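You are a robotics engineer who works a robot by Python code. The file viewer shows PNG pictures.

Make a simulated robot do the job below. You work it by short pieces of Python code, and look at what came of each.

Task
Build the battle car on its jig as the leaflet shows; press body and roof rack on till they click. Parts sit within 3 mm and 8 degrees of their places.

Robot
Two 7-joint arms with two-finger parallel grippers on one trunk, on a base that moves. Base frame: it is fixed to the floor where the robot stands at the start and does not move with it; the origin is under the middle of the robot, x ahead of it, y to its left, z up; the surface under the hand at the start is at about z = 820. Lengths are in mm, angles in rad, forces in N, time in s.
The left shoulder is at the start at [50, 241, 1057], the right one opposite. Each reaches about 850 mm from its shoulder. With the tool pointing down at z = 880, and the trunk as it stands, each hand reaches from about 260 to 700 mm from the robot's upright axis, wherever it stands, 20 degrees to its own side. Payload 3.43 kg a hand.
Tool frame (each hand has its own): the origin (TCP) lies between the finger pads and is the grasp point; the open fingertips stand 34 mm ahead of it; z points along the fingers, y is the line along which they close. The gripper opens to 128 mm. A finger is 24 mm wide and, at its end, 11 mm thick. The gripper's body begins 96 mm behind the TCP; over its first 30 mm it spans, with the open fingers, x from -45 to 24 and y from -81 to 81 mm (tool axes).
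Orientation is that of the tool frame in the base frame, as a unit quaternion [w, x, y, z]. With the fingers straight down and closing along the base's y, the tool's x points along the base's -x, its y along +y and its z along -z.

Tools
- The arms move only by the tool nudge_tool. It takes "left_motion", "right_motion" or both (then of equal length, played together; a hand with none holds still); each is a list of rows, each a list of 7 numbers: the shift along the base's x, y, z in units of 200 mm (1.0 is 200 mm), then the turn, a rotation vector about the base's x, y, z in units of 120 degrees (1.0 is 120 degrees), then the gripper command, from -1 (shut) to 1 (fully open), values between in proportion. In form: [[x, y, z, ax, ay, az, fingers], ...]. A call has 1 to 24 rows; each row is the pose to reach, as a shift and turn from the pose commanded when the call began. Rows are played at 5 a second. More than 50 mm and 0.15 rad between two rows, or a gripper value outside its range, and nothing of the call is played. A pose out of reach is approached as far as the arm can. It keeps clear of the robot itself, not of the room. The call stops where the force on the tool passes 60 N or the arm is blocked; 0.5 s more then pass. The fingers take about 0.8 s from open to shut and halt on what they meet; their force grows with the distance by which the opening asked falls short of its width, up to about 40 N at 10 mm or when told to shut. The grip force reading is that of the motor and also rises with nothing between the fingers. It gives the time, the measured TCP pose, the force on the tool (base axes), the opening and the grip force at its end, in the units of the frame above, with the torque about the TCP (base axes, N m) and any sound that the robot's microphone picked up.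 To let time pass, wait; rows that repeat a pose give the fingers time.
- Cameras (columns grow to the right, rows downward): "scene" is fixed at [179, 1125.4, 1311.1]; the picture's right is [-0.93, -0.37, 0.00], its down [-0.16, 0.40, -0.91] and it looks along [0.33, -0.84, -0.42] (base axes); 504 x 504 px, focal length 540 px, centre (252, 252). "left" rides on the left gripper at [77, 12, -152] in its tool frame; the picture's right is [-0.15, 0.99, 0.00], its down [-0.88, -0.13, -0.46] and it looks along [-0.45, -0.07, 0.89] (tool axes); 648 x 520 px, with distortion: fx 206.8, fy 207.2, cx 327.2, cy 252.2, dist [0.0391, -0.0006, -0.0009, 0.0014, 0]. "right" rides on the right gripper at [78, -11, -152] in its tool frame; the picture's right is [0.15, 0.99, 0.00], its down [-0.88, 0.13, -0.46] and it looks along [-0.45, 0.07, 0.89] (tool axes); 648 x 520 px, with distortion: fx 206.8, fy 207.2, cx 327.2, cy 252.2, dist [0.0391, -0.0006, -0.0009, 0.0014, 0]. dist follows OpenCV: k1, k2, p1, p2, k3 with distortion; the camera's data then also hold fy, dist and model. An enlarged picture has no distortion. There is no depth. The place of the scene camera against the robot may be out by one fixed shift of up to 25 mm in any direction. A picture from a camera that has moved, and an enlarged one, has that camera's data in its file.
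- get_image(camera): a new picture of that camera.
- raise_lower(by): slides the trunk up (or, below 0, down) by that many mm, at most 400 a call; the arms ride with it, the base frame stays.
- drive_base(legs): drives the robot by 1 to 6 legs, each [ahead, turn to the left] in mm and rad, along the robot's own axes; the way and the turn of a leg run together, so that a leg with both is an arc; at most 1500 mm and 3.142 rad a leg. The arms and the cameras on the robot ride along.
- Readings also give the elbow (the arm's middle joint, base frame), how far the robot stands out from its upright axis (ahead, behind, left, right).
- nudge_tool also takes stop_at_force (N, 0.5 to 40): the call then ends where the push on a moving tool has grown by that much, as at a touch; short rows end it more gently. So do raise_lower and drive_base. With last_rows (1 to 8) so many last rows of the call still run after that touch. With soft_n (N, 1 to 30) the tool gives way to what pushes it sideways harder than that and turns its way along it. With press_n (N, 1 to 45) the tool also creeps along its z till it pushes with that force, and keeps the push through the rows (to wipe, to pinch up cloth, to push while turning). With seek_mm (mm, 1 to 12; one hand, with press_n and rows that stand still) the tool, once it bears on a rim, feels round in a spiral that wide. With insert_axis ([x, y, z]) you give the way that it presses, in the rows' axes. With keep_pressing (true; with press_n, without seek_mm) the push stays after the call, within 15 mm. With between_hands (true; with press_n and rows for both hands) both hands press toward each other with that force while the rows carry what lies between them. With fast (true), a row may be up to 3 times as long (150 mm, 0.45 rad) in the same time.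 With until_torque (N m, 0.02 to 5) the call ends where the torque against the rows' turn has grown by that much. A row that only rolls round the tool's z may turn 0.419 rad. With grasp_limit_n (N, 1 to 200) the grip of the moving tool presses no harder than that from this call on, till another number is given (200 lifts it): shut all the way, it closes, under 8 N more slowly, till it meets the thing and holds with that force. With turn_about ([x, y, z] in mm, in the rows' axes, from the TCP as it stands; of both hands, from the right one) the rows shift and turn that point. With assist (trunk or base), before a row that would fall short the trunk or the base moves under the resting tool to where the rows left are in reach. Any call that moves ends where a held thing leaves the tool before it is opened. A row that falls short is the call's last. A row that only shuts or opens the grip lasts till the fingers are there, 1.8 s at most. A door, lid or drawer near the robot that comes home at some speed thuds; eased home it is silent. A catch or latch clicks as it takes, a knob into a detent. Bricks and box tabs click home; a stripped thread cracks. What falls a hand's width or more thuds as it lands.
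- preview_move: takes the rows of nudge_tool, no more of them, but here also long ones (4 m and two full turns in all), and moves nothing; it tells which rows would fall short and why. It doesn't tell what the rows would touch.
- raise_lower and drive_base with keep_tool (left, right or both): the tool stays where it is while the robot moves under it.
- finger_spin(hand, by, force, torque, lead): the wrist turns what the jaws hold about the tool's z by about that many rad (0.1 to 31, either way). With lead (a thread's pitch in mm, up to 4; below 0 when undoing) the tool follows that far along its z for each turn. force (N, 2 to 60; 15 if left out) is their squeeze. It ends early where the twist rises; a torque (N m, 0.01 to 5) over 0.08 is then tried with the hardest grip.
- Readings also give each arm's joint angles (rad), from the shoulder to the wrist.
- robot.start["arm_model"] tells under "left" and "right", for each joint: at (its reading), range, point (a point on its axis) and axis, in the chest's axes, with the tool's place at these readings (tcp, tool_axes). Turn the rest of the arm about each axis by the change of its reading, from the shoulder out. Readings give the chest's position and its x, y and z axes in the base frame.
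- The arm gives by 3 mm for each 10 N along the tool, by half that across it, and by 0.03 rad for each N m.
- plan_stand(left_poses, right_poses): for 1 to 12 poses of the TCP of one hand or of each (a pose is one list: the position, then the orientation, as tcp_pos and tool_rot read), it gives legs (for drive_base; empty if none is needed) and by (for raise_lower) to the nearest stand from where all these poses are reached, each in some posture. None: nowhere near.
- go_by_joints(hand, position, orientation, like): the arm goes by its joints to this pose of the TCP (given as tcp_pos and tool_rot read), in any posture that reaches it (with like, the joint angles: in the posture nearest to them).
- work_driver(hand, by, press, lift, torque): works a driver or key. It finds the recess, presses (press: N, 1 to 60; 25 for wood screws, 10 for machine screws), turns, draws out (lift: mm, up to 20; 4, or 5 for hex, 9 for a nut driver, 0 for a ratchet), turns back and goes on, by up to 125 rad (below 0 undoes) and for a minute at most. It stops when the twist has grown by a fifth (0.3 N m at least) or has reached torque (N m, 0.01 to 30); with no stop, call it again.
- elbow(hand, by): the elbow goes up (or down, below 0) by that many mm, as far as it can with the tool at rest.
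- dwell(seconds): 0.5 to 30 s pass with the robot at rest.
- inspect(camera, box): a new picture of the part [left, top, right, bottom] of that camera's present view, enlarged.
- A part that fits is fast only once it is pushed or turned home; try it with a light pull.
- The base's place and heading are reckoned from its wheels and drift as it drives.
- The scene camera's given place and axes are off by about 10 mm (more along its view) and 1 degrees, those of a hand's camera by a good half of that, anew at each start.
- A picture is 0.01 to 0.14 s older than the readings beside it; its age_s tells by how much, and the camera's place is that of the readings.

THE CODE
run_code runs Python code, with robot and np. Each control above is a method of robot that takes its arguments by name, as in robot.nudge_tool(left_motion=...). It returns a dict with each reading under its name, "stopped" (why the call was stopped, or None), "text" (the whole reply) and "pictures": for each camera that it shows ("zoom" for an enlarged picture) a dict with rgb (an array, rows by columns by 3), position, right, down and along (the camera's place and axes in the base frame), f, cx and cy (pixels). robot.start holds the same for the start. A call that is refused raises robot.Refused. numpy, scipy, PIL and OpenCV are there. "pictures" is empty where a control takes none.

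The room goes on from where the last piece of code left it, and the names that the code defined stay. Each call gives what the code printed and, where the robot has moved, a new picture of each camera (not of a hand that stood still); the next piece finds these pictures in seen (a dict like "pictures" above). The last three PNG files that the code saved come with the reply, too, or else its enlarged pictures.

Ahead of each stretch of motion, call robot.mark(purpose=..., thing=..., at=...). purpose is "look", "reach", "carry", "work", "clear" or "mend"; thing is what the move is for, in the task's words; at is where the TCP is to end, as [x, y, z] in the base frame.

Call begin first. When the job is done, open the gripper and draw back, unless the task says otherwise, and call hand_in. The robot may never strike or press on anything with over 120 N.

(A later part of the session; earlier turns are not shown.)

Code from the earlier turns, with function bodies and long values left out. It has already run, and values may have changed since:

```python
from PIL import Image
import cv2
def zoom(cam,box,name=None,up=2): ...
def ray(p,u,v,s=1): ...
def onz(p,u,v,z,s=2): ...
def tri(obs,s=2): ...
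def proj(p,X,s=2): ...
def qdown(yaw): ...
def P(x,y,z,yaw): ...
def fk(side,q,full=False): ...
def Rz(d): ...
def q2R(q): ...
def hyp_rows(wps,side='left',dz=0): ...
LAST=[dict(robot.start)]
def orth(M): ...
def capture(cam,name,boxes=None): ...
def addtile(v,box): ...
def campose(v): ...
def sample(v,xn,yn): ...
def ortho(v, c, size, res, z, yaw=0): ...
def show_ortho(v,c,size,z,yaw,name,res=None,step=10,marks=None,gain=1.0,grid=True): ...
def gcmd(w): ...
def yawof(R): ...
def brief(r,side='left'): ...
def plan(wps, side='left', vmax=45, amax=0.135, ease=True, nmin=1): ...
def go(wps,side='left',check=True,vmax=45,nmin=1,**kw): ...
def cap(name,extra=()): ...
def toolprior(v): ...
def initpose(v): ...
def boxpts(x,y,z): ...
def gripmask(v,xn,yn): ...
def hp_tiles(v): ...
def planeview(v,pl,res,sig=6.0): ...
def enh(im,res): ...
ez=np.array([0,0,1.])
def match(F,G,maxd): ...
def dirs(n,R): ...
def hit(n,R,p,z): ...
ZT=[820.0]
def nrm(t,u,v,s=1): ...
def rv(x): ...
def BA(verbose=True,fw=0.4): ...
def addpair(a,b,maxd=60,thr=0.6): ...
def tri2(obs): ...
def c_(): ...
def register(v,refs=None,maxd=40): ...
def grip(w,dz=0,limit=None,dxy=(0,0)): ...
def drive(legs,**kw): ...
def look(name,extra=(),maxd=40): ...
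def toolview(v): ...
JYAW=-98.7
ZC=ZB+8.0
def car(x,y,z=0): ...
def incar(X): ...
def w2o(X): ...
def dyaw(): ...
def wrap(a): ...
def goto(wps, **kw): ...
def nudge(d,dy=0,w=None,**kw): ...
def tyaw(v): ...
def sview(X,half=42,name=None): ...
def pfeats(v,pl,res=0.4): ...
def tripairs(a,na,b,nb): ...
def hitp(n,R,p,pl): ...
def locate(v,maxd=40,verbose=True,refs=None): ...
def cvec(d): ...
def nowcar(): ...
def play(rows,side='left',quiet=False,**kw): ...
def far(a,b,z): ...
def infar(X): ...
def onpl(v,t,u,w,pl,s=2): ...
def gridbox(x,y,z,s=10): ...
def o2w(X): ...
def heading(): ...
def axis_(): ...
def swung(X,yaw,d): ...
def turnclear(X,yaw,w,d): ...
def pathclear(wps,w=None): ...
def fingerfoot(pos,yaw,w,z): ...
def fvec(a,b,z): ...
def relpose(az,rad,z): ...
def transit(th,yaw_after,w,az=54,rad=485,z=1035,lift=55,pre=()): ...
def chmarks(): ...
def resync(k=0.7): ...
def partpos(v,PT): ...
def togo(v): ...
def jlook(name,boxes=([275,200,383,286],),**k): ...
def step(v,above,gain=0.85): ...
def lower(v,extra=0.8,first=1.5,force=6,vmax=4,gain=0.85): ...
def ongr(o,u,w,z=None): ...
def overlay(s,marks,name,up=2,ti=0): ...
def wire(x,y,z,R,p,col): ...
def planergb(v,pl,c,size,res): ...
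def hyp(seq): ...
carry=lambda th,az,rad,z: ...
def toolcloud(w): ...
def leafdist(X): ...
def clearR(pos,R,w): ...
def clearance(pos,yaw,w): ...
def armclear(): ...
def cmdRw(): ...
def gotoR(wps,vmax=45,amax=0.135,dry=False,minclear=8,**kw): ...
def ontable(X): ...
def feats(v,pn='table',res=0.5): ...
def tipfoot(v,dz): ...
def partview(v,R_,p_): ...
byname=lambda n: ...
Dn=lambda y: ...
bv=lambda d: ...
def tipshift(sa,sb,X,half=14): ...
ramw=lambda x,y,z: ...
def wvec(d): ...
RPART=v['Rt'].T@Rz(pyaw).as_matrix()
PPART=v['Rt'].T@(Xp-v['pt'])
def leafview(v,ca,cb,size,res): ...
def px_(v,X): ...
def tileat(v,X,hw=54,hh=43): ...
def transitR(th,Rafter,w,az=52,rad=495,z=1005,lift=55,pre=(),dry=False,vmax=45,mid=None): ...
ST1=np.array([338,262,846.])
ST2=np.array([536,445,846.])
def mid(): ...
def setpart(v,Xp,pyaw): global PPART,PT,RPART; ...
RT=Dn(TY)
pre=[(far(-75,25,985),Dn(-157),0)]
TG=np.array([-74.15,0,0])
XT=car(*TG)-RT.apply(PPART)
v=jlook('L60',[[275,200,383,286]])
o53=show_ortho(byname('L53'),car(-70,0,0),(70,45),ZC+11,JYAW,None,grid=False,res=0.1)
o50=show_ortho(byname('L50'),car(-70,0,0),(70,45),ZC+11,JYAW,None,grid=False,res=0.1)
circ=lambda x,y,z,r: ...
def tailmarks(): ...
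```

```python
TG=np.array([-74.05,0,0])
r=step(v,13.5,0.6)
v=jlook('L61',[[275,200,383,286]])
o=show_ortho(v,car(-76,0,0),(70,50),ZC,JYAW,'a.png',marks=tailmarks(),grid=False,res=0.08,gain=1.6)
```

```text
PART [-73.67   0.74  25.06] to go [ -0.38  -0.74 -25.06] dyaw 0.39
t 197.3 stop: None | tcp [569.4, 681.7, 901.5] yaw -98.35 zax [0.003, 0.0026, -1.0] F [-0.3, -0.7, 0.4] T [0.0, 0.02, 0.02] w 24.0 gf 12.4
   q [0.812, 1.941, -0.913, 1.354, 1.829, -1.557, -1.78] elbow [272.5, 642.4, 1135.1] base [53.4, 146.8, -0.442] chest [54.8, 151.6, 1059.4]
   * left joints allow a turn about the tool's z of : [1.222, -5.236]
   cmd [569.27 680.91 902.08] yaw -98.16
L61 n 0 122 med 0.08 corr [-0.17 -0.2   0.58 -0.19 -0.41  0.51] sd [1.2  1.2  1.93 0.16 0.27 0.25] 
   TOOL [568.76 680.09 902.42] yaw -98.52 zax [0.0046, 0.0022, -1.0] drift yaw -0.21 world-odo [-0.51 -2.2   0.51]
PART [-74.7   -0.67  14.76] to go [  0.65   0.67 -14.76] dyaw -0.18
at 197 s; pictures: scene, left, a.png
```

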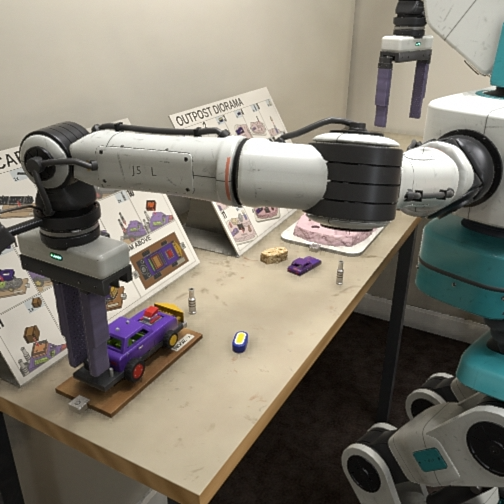

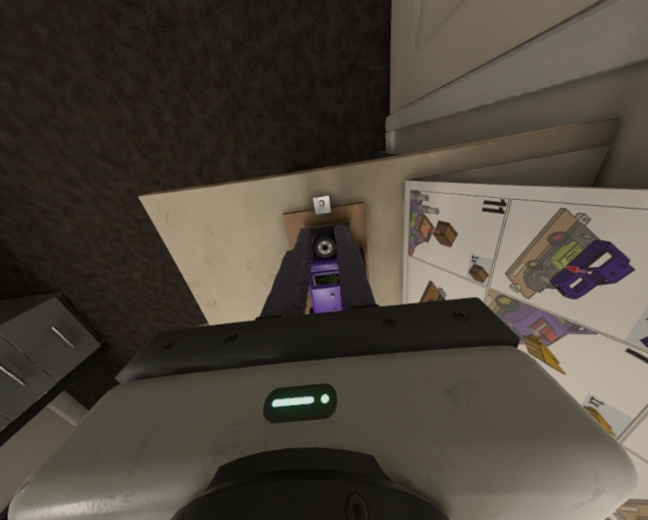

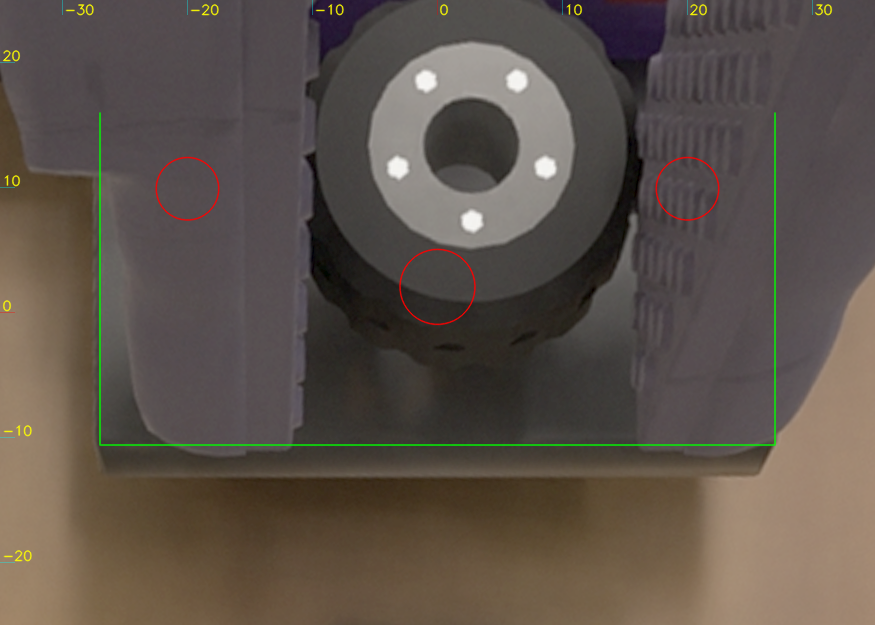

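```python
TG=np.array([-74.05,0.2,0])
r=lower(v,extra=0.6,first=2.0,force=5,gain=0.5)
v=jlook('L62',[[275,200,383,286]])
o=show_ortho(v,car(-76,0,0),(70,50),ZC+11,JYAW,'a.png',marks=tailmarks()[1:2]+chmarks(),grid=False,res=0.08,gain=1.6)
s=sview(car(-74,0,10),24,'b.png')
```

```text
PART [-74.7   -0.67  14.76] to go [  0.65   0.87 -14.76] dyaw -0.18
t 198.8 stop: None | tcp [569.9, 681.4, 887.3] yaw -98.35 zax [0.003, 0.0026, -1.0] F [-0.5, 1.3, 2.1] T [-0.01, 0.03, -0.04] w 24.0 gf 12.3
   q [0.817, 1.939, -0.958, 1.368, 1.834, -1.517, -1.777] elbow [270.1, 642.8, 1134.4] base [53.4, 146.9, -0.442] chest [54.6, 151.5, 1059.5]
   * left joints allow a turn about the tool's z of : [1.222, -5.236]
   cmd [569.66 680.52 886.72] yaw -98.16
L62 n 0 103 med 0.07 corr [ 0.03 -0.16 -0.33  0.4   0.04  0.27] sd [1.25 1.24 2.24 0.18 0.3  0.32] 
   TOOL [568.88 679.07 887.84] yaw -98.59 zax [0.0028, 0.0027, -1.0] drift yaw -0.23 world-odo [-0.11 -2.15  0.27]
PART [-73.71  -0.48   0.18] to go [-0.34  0.68 -0.18] dyaw -0.11
at 199 s; pictures: scene, left, a.png, b.png
```

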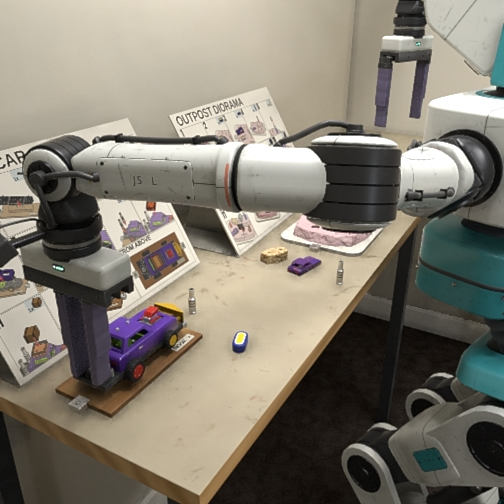

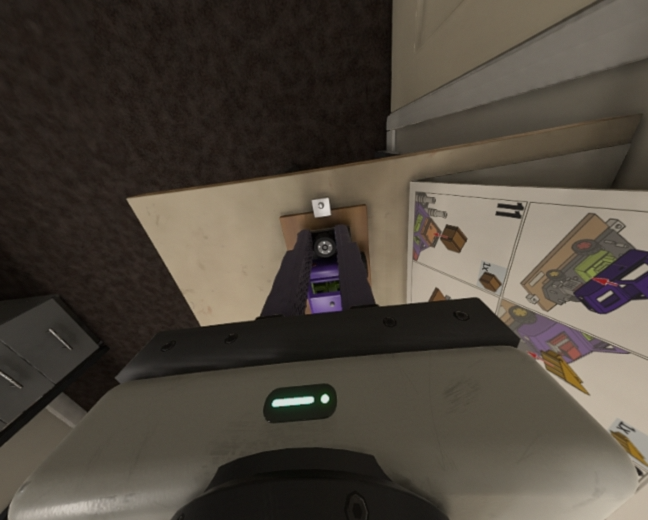

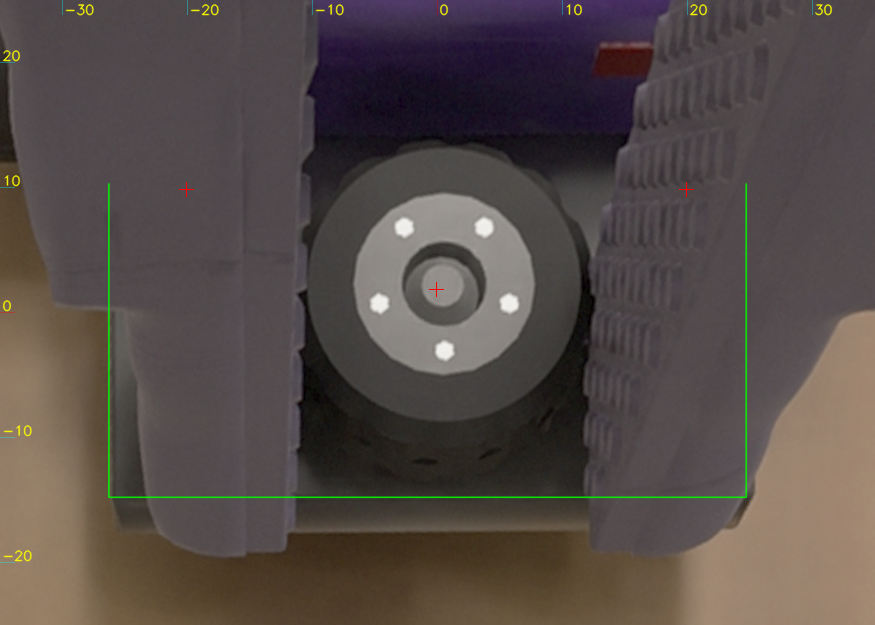

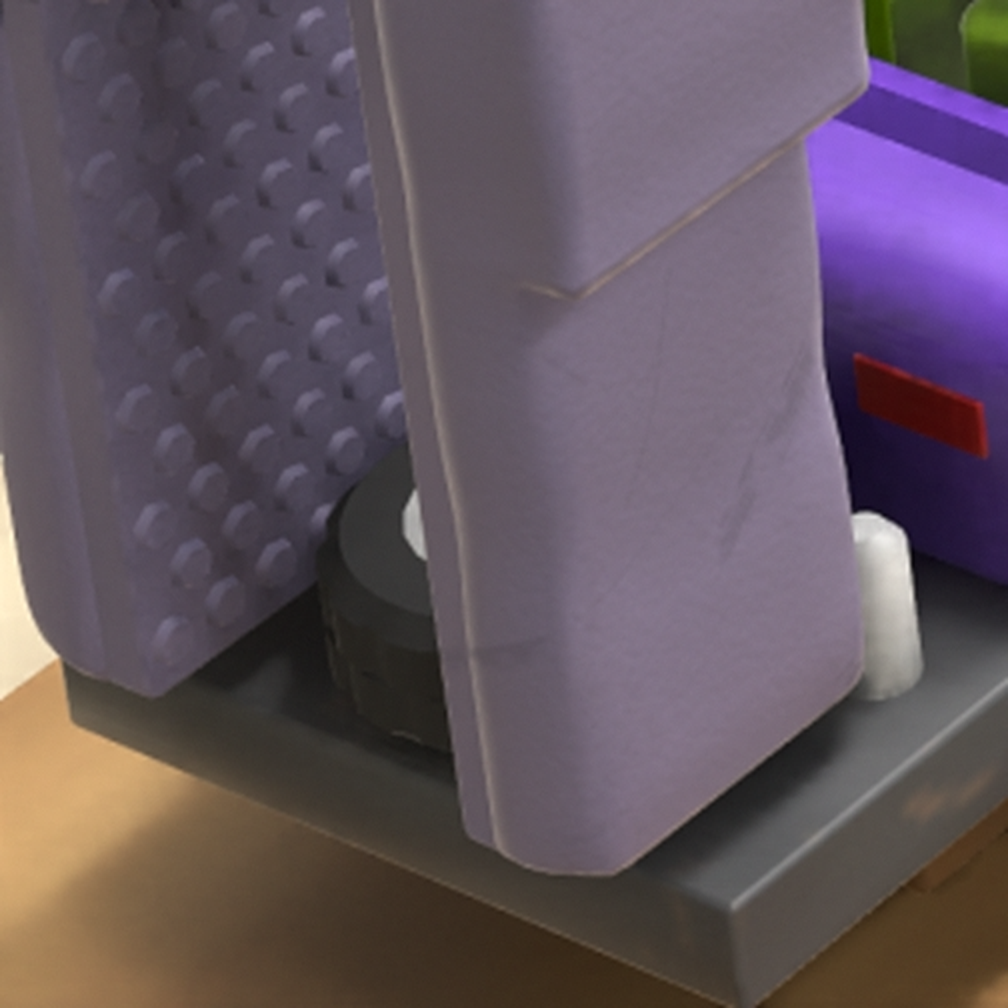

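```python
def vertview(v,X,size=(30,75),res=0.1,marks=()):
    R,p=campose(v); d=np.array(X,float)-p; d[2]=0; d/=np.linalg.norm(d); a=np.cross(d,ez)
    n=(int(size[0]/res),int(size[1]/res)); A,B=np.meshgrid((np.arange(n[0])-(n[0]-1)/2)*res,-(np.arange(n[1])-(n[1]-1)/2)*res)
    C=((np.array(X,float)-p)@R)+A[...,None]*(a@R)+B[...,None]*(ez@R); return sample(v,C[...,0]/C[...,2],C[...,1]/C[...,2])[0]
OS2={n:show_ortho(byname(n),[542,450],(30,40),872,0,None,grid=False,res=0.1,gain=1.1) for n in ('L49','L50','L53','L54','L59')}
OS1={n:show_ortho(byname(n),[338,262],(30,40),872,0,None,grid=False,res=0.1,gain=1.1) for n in ('L54','L55','L0')}
ims=[o['im'] for o in OS2.values()]+[o['im'] for o in OS1.values()]
Image.fromarray(np.vstack([np.hstack(ims[:4]),np.hstack(ims[4:])])).save('a.png')
s2=sview([542,450,846],22,'b.png'); s1=sview([338,262,846],22,'c.png')
```

```text
at 199 s; pictures: a.png, b.png, c.png
```

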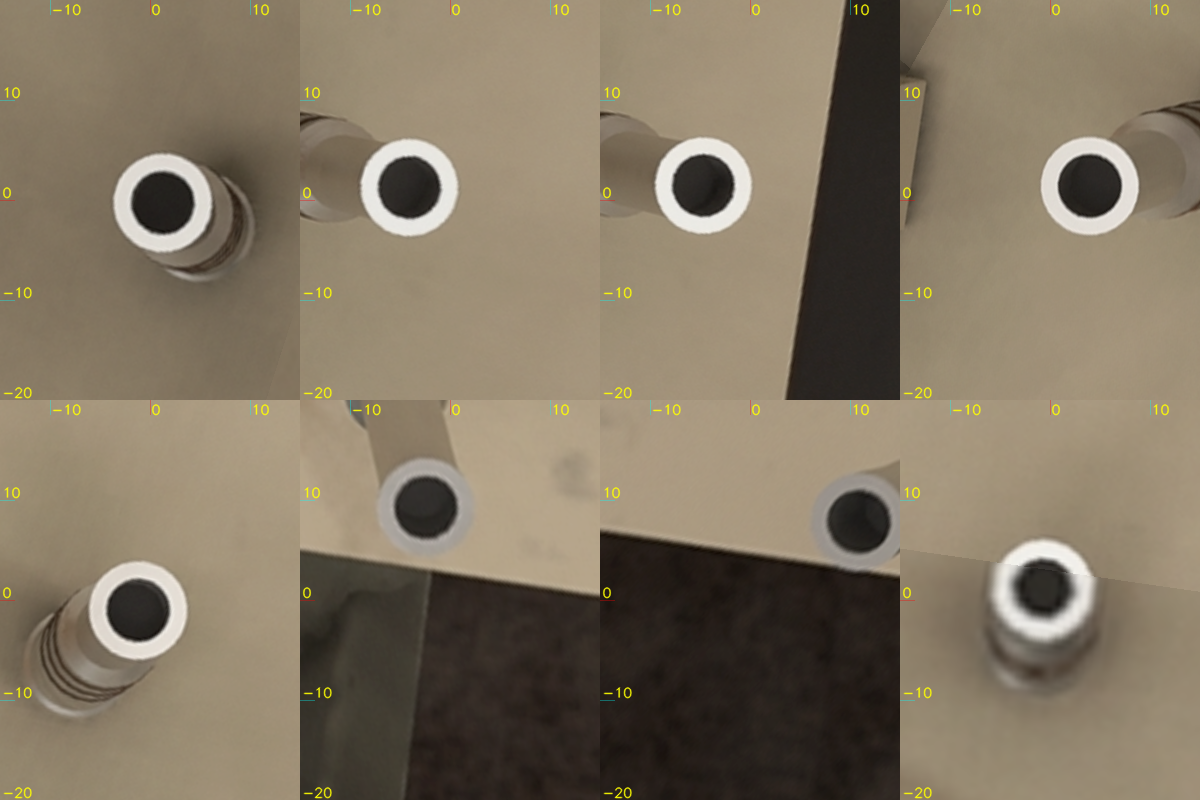

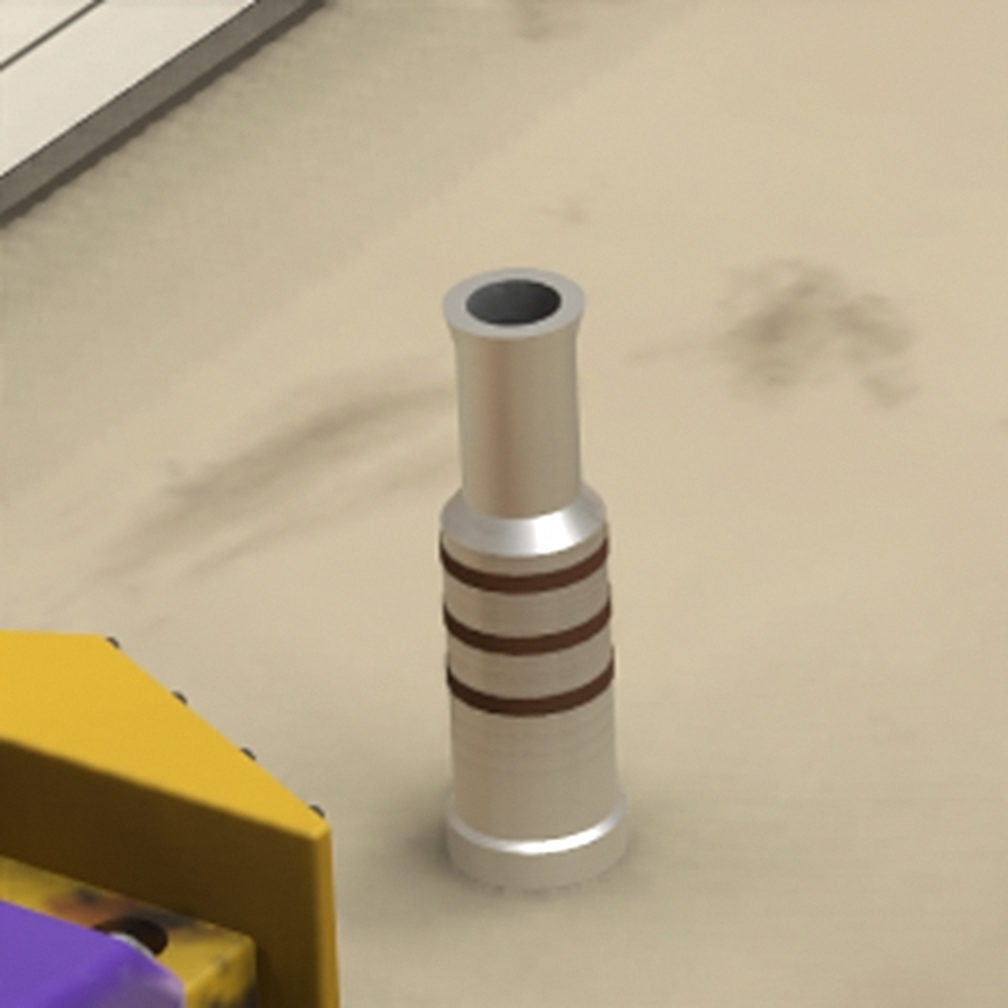

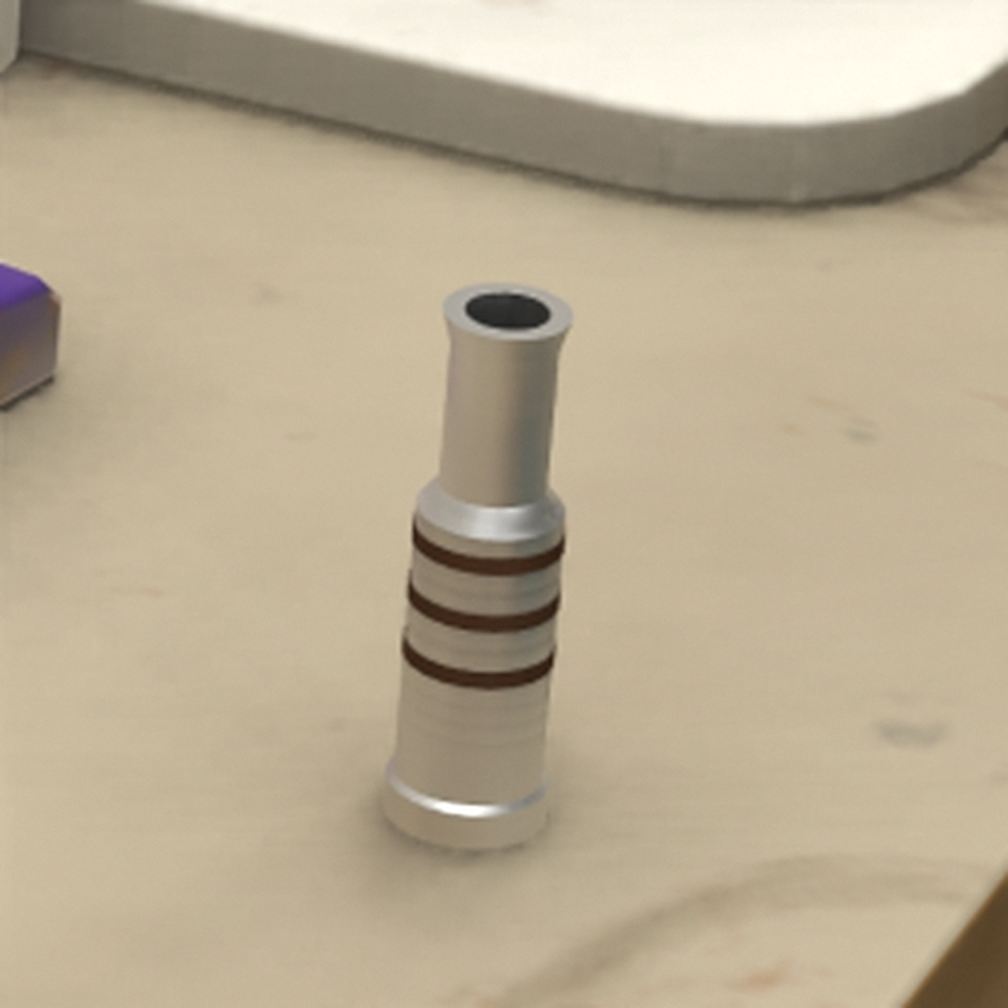

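```python
T2,e=tri2([(OS2['L49'],163,202.5),(OS2['L50'],109.5,187),(OS2['L53'],103,185.5),(OS2['L54'],189.5,186),(OS2['L59'],138,210.5)]); print(T2,e,incar(T2))
T1,e=tri2([(OS1['L54'],126,107),(OS1['L55'],259,121),(OS1['L0'],143,188)]); print(T1,e,infar(T1))
ims=[vertview(s,np.r_[T[:2],ZT[0]+25],(30,60),0.06) for s,T in ((s2,T2),(s1,T1))]
im=np.ascontiguousarray(np.hstack(ims))
for z in range(0,55,5):
    w=int(499.5-(z-25)/0.06); cv2.line(im,(0,w),(1000,w),(0,255,255),1); cv2.putText(im,str(z),(2,w-2),cv2.FONT_HERSHEY_SIMPLEX,0.5,(255,0,0),1)
for x in (250,750):
    for k in (-5,0,5): cv2.line(im,(int(x+k/0.06),0),(int(x+k/0.06),1000),(255,0,0),1)
Image.fromarray(im).save('a.png')
G1=np.r_[T1[:2],ZT[0]+35.6+12]; G2=np.r_[T2[:2],ZT[0]+35.6+12]
h=heading()
print('s2',hyp([(h,G2+80*ez,Dn(JYAW)),(h,G2,Dn(JYAW))]))
for hh in (-25,-10,0,10):
    print(hh,hyp([(hh,G1+[60,60,90],Dn(JYAW)),(hh,G1+60*ez,Dn(JYAW)),(hh,G1,Dn(JYAW))]))
print({k:v for k,v in LAST[0].items() if k not in('pictures','text')})
```

```text
[542.26 449.62 863.15] 0.058252916899585436 [149.83   7.9   14.15]
[340.43 262.66 863.09] 0.19138050662398168 [-511.84 -141.38  863.09]
s2 every row is in reach
-25 left hand would fall short: row 2, 3 (row 2: joint 4 at its end (1 is at the shoulder); short by 64.0 mm and 0.0 rad; the last pose is in reach with the trunk moved by -150.0 mm; with assist the robot looks for a place from which the rows are in reach)
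-10 every row is in reach
0 every row is in reach
10 every row is in reach
{'stopped': None, 'clock': 198.8, 'left_tcp_pos': [569.9, 681.4, 887.3], 'left_tool_rot': [0.0, 0.757, 0.654, 0.002], 'left_ft_force': [-0.5, 1.3, 2.1], 'left_ft_torque': [-0.01, 0.03, -0.04], 'left_gripper_width': 24.0, 'left_gripper_force': 12.3, 'left_joint angles': [0.817, 1.939, -0.958, 1.368, 1.834, -1.517, -1.777], 'left_elbow': [270.1, 642.8, 1134.4], 'right_tcp_pos': [312.2, -114.6, 1074.5], 'right_tool_rot': [-0.001, 0.217, 0.976, 0.0], 'right_ft_force': [1.1, -0.6, -1.1], 'right_ft_torque': [-0.03, 0.0, 0.01], 'right_gripper_width': 127.7, 'right_gripper_force': 0.0, 'right_joint angles': [1.984, 0.581, -1.211, 1.829, -1.038, 2.009, -1.709], 'right_elbow': [150.9, -329.9, 1174.5], "left joints allow a turn about the tool's z of": [1.222, -5.236], 'trunk travel left (down, up)': [-230.0, 171.0], 'robot x, y, heading': [53.4, 146.9, -0.442], 'stands out': [392.0, 280.0, 794.0, 462.0], 'chest position': [54.6, 151.5, 1059.5], 'chest axes': [[0.9058, -0.4238, 0.0001], [0.4238, 0.9058, 0.0002], [-0.0002, -0.0001, 1.0]]}
at 199 s; pictures: scene, a.png
```

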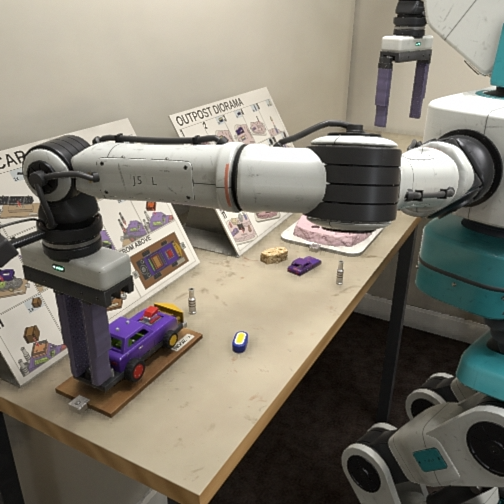

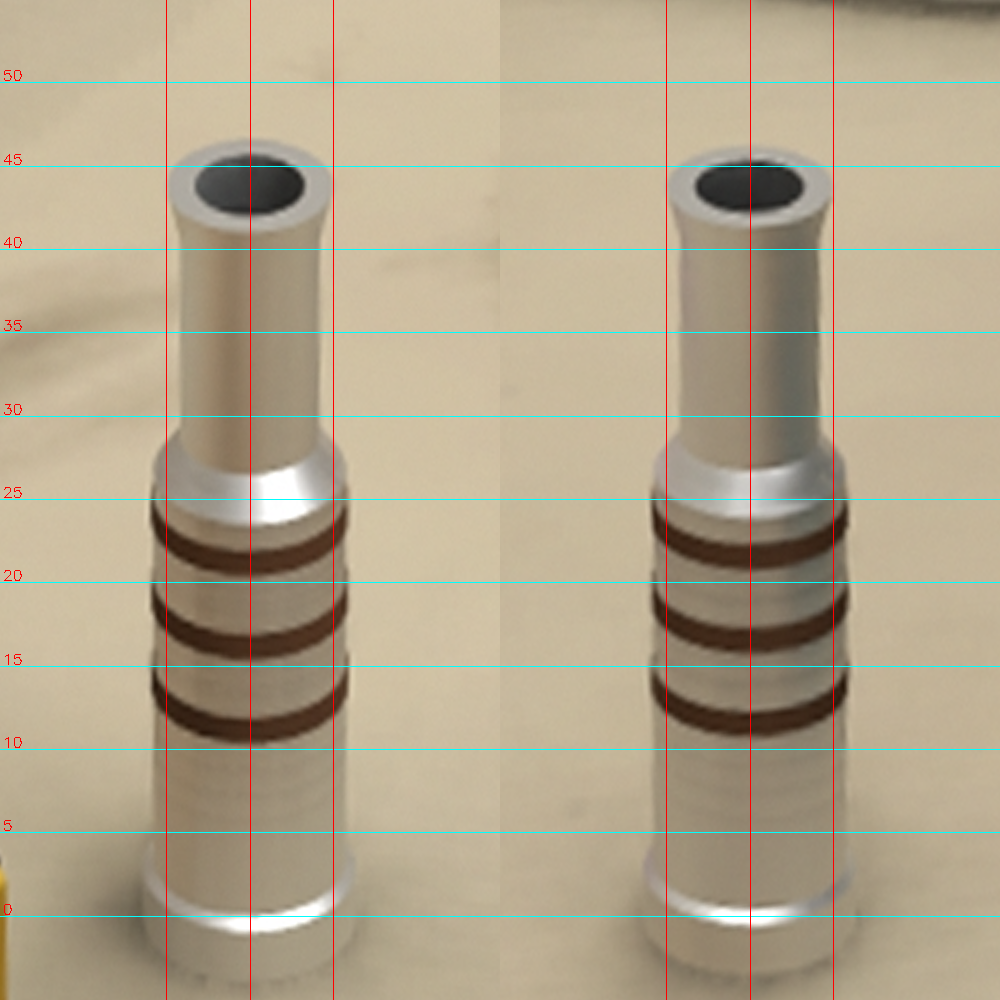

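```python
def stackgrasp(T,yaw): G=np.r_[T[:2],ZT[0]+35.6+14]+Rz(yaw).apply([-5.5,0,0]); return G
G2=stackgrasp(T2,JYAW)
robot.mark(purpose='clear',thing='spare wheel',at=[float(a) for a in c_()+[0,0,60]])
r=grip(32); HELD=[]
p=o2w(c_())
robot.mark(purpose='reach',thing='exhaust stack',at=[float(a) for a in w2o(G2)])
r=gotoR([(p+Rz(JYAW).apply([-1.5,0,18]),RT,32),(p+Rz(JYAW).apply([0,0,62]),RT,30),(car(120,6,36+58),RT,25),(G2+[0,0,62],RT,25),(G2+[0,0,38],RT,25)])
v=look('L63',[[275,200,383,286]],8); tileat(v,car(-70,0,10))
o=show_ortho(v,T2,(70,60),T2[2],JYAW,'a.png',marks=[(T2,(255,0,0))]+fingerfoot(v['pt'],tyaw(v),v['w'],T2[2]),grid=False,res=0.1,gain=1.2)
print(Rz(-JYAW).apply(G2-v['pt']))
s=sview(car(-66,0,10),24,'b.png')
```

```text
t 200.0 stop: None | tcp [569.4, 681.6, 886.2] yaw -98.35 zax [0.0015, 0.0013, -1.0] F [-0.7, 0.2, -0.1] T [0.03, 0.02, 0.0] w 34.9 gf 0.0
   q [0.817, 1.937, -0.962, 1.368, 1.834, -1.513, -1.777] elbow [270.1, 642.8, 1134.4] base [53.4, 146.8, -0.442] chest [54.8, 151.5, 1059.4]
   * left_mean force : [-0.14, 0.51, 0.79]
   * right_mean force : [0.01, -0.16, -0.13]
   * left joints allow a turn about the tool's z of : [1.222, -5.236]
   cmd [569.66 680.52 886.72] yaw -98.16
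8 rows, clear (leaflet, wall) [ 73.23 215.88] every row is in reach
t 202.1 stop: None | tcp [543.7, 457.9, 905.5] yaw -98.76 zax [-0.0013, 0.0015, -1.0] F [-0.5, -0.6, 0.3] T [0.0, -0.02, 0.0] w 24.9 gf 0.2
   q [0.681, 1.829, -0.557, 1.979, 1.81, -1.618, -1.021] elbow [304.2, 638.0, 1123.3] base [53.4, 146.9, -0.442] chest [54.0, 152.8, 1057.6]
   * left joints allow a turn about the tool's z of : [1.92, -4.363]
   cmd [544.1  457.11 906.92] yaw -98.47
L63 n 158 511 med 0.10 corr [ 0.5  -0.08  0.5  -0.22  1.55  0.44] sd [0.74 0.64 0.3  0.09 0.06 0.07] 
   TOOL [541.75 457.61 905.89] yaw -98.87 zax [-0.0008, 0.0008, -1.0] drift yaw -0.20 world-odo [-1.23 -0.5   0.44]
not in view 253.5425796590625 -125.42638979584285
[  2.32   1.72 -36.97]
at 202 s; pictures: scene, left, a.png, b.png
```

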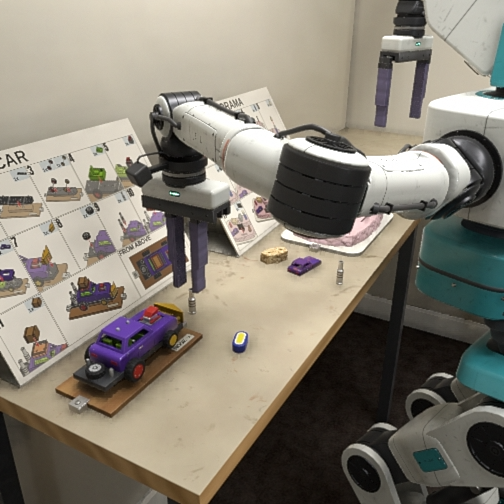

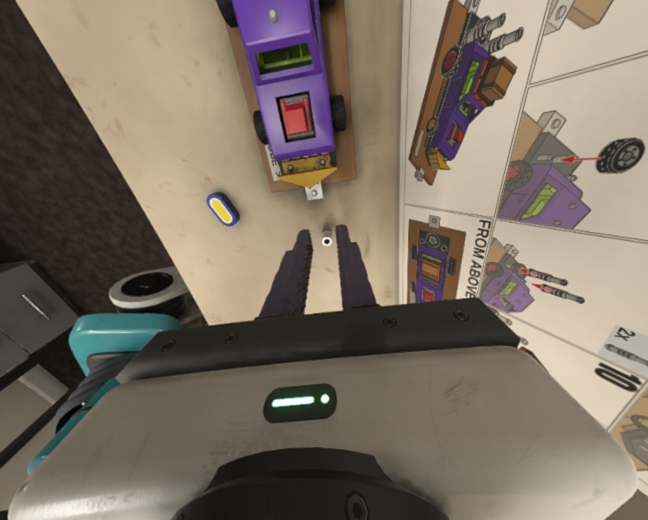

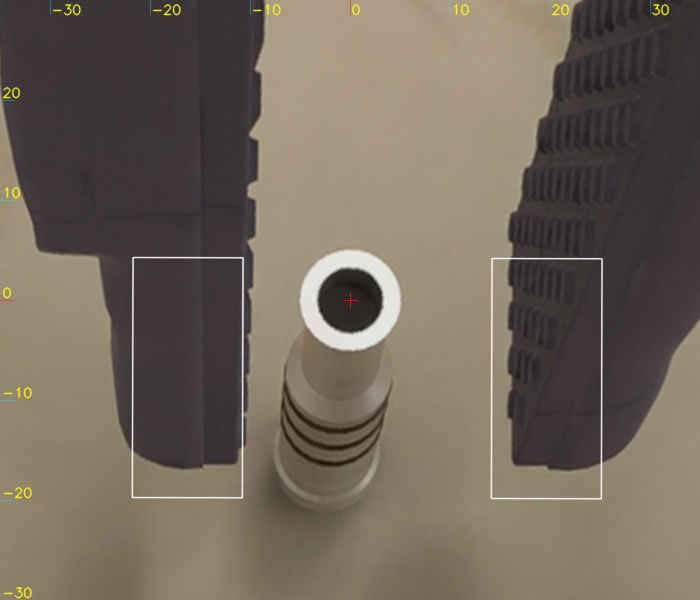

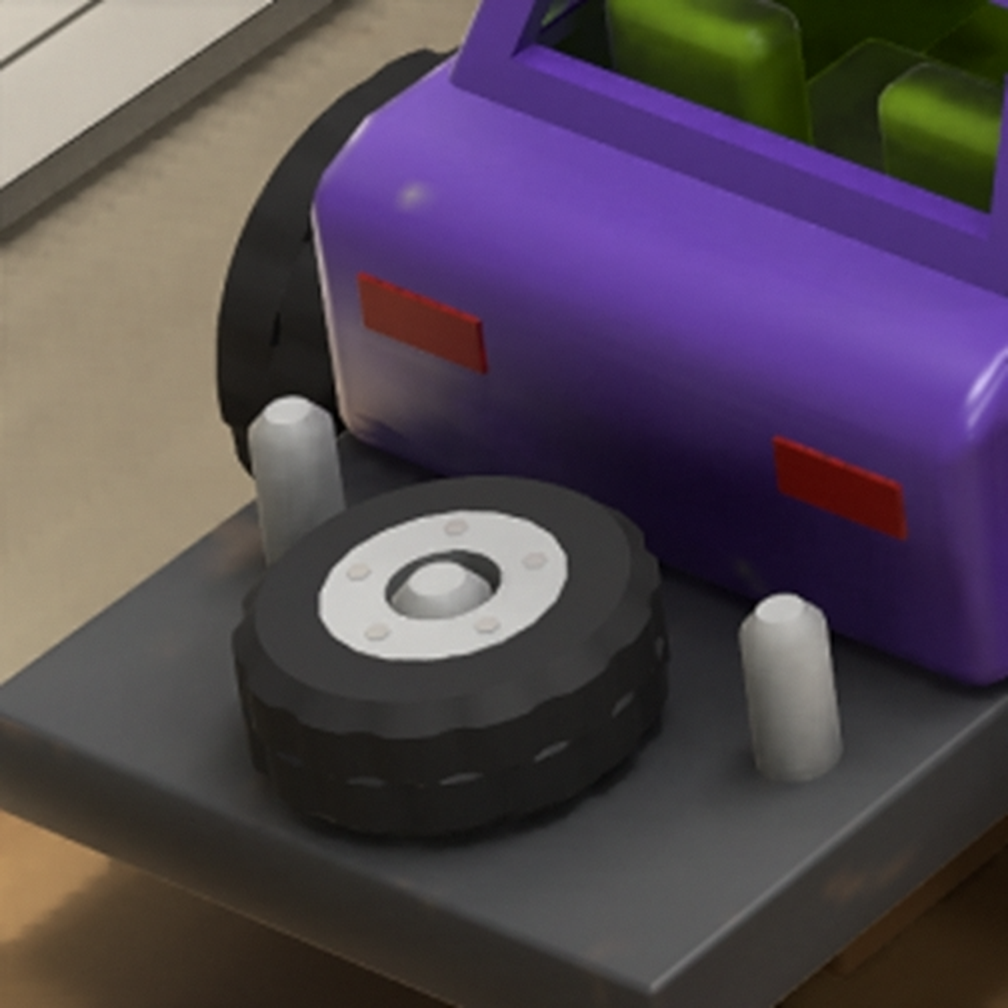

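```python
d=G2-v['pt']; g=0.7
r=go([(c_()+wvec([d[0]*g,d[1]*g,-8]),0,25),(c_()+wvec([d[0]*g,d[1]*g,d[2]-0.8]),0,25)],vmax=12,stop_at_force=6)
v=look('L64',[[275,200,383,286]],8)
o=show_ortho(v,T2,(70,60),T2[2],JYAW,'a.png',marks=[(T2,(255,0,0))]+fingerfoot(v['pt'],tyaw(v),v['w'],T2[2]),grid=False,res=0.1,gain=1.2)
print(Rz(-JYAW).apply(G2-v['pt']))
```

```text
t 204.1 stop: None | tcp [545.3, 455.3, 868.4] yaw -98.76 zax [0.0, 0.0, -1.0] F [1.3, 0.1, 0.5] T [-0.02, 0.01, 0.0] w 24.9 gf 0.0
   q [0.654, 1.824, -0.651, 2.0, 1.763, -1.504, -1.016] elbow [303.0, 638.4, 1119.1] base [53.4, 146.8, -0.442] chest [54.0, 152.8, 1057.6]
   * left joints allow a turn about the tool's z of : [1.92, -4.538]
   cmd [545.05 455.33 869.15] yaw -98.47
L64 n 162 332 med 0.09 corr [ 0.57 -0.27 -1.22  0.17  0.3   0.92] sd [0.73 0.63 0.3  0.08 0.04 0.07] 
   TOOL [544.23 455.36 869.24] yaw -98.95 zax [-0.0009, -0.001, -1.0] drift yaw -0.27 world-odo [-1.07 -0.21  0.92]
[ 0.47 -1.08 -0.32]
at 204 s; pictures: scene, left, a.png
```

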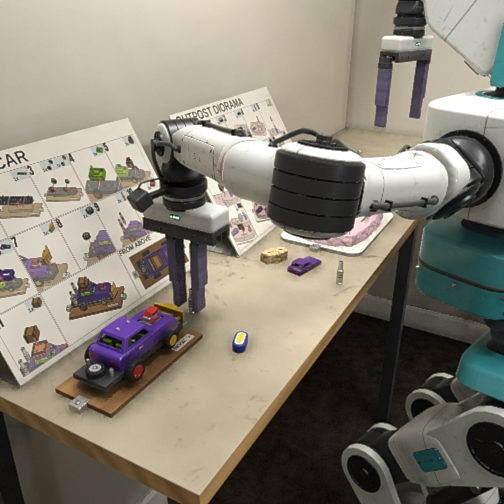

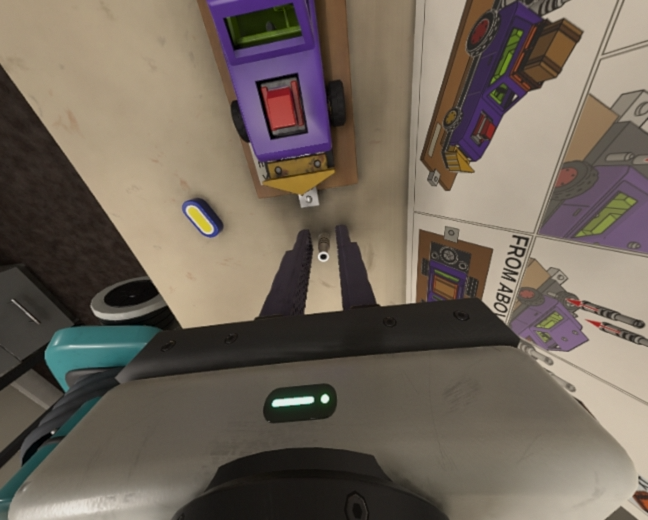

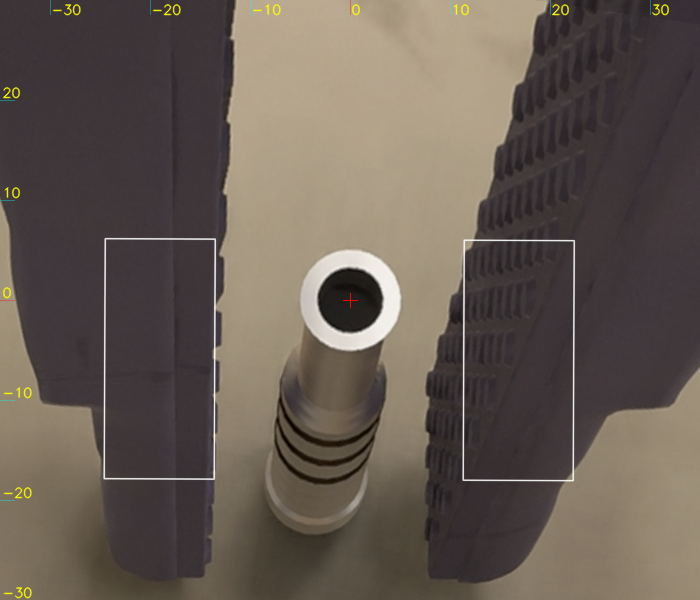

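```python
r=grip(0)
v=look('L65',[[275,200,383,286]],8)
def stackmarks(P0,R_=np.eye(3)):
    t=np.linspace(0,2*np.pi,50); c=lambda z,r:np.stack([r*np.cos(t),r*np.sin(t),0*t+z],1)@R_.T+P0
    return [(c(43.85,4.9),(255,0,0)),(c(0,6.4),(0,255,0))]
o=show_ortho(v,T2+Rz(JYAW).apply([-10,0,0]),(50,50),T2[2],JYAW,'a.png',marks=stackmarks(np.r_[T2[:2],ZT[0]])+fingerfoot(v['pt'],tyaw(v),v['w'],T2[2]),grid=False,res=0.06,gain=1.4)
print(Rz(-JYAW).apply(G2-v['pt']))
```

```text
t 205.8 stop: None | tcp [545.2, 455.4, 868.2] yaw -98.76 zax [0.0, 0.0, -1.0] F [-0.2, 0.1, -0.5] T [-0.03, 0.01, -0.02] w 10.3 gf 20.7
   q [0.654, 1.824, -0.651, 2.0, 1.763, -1.504, -1.018] elbow [305.0, 636.0, 1119.7] base [53.4, 146.8, -0.442] chest [54.1, 152.8, 1057.6]
   * left_mean force : [-0.09, -0.38, 0.19]
   * right_mean force : [0.2, 0.13, -0.01]
   * left joints allow a turn about the tool's z of : [1.92, -4.538]
   cmd [545.05 455.33 869.15] yaw -98.47
L65 n 173 329 med 0.10 corr [ 0.42 -0.3   0.67  0.03  0.02  0.86] sd [0.72 0.62 0.3  0.08 0.04 0.07] 
   TOOL [544.14 455.49 869.04] yaw -98.95 zax [-0.0008, -0.0011, -1.0] drift yaw -0.23 world-odo [-1.04 -0.18  0.86]
[ 0.59 -0.96 -0.12]
at 206 s; pictures: scene, left, a.png
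```

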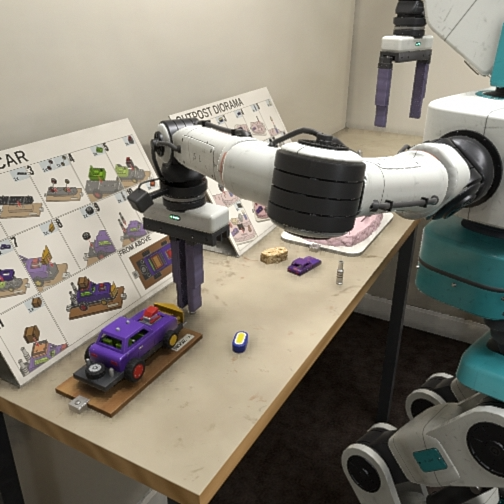

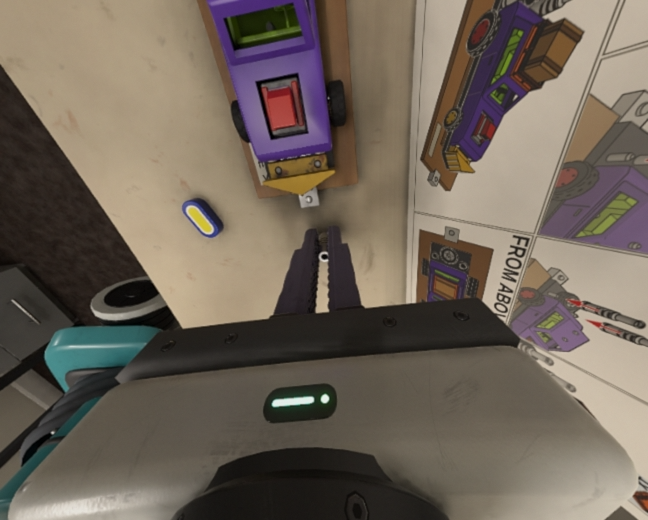

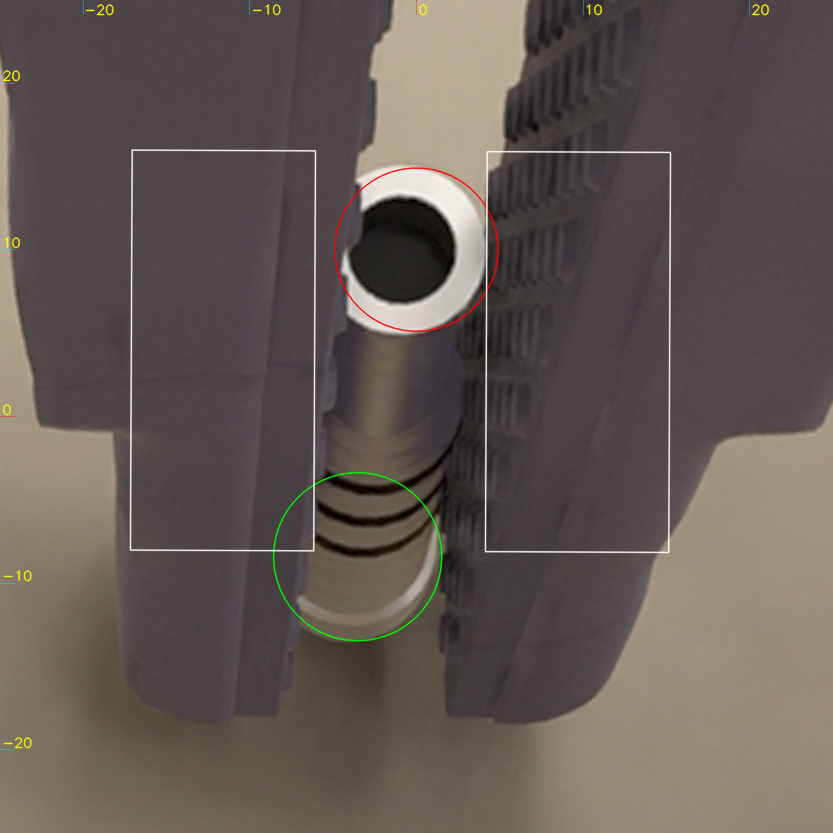

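```python
Xp=o['W'](402,250); Xp[2]=ZT[0]; setpart(v,Xp,tyaw(v))
TG=np.array([-66.1,19.8,0]); XT=car(*TG)-RT.apply(PPART)
robot.mark(purpose='carry',thing='exhaust stack',at=[float(a) for a in w2o(XT)])
HELD=[boxpts((-14,2),(-8,8),(4,52))]
p=o2w(c_()); cv_=lambda *a:Rz(JYAW).apply(np.array(a,float))
r=gotoR([(p+cv_(0,0,35),RT,0),(p+cv_(-30,3,85),RT,0),(XT+cv_(12,0,62),RT,0),(XT+cv_(-1,0,45),RT,0),(XT+cv_(-1,0,24),RT,0)])
v=jlook('L66',[[275,200,383,286]])
def tailmarks(dx=0,dy=0): return [(circ(-73.95+dx,dy,11,1.75),(255,0,0)),(np.array([car(x+dx,y+dy,0) for x,y in((-60,27.25),(-86.6,27.25),(-86.6,-27.25),(-60,-27.25))]),(0,255,0))]+[(circ(-66.1+dx,s*20+dy,0,2.5),(255,0,0)) for s in (1,-1)]
def heldstack(v): return [(a,(0,255,255)) for a,_ in stackmarks(v['pt']+v['Rt']@PPART,v['Rt']@RPART)]
o=show_ortho(v,car(-62,10,0),(80,70),ZC,JYAW,'a.png',marks=tailmarks()+heldstack(v),grid=False,res=0.07,gain=1.6)
s=sview(car(-66,20,15),20,'b.png')
```

```text
PT [  5.98  -0.06 -49.72] part yaw in hand 0.00
8 rows, clear (leaflet, wall) [ 75.42 205.05] every row is in reach
t 207.7 stop: None | tcp [588.9, 667.0, 920.9] yaw -98.76 zax [-0.003, -0.0026, -1.0] F [-0.2, -0.4, 0.1] T [0.02, 0.01, -0.01] w 10.3 gf 20.0
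   q [0.737, 1.868, -0.728, 1.292, 1.778, -1.662, -1.756] elbow [292.0, 637.7, 1123.1] base [53.4, 146.8, -0.442] chest [54.0, 152.8, 1057.6]
   * left joints allow a turn about the tool's z of : [1.222, -4.887]
   cmd [587.99 668.52 922.72] yaw -98.47
L66 n 0 169 med 0.09 corr [-0.4   0.05  0.66  0.3  -1.37  0.87] sd [1.13 1.16 1.51 0.13 0.21 0.21] 
   TOOL [588.22 665.48 921.44] yaw -98.91 zax [-0.0023, -0.0042, -1.0] drift yaw -0.20 world-odo [ 0.12 -1.73  0.87]
PART [-64.28  20.51  22.74] to go [ -1.82  -0.71 -22.74] dyaw 0.21
at 208 s; pictures: scene, left, a.png, b.png
```

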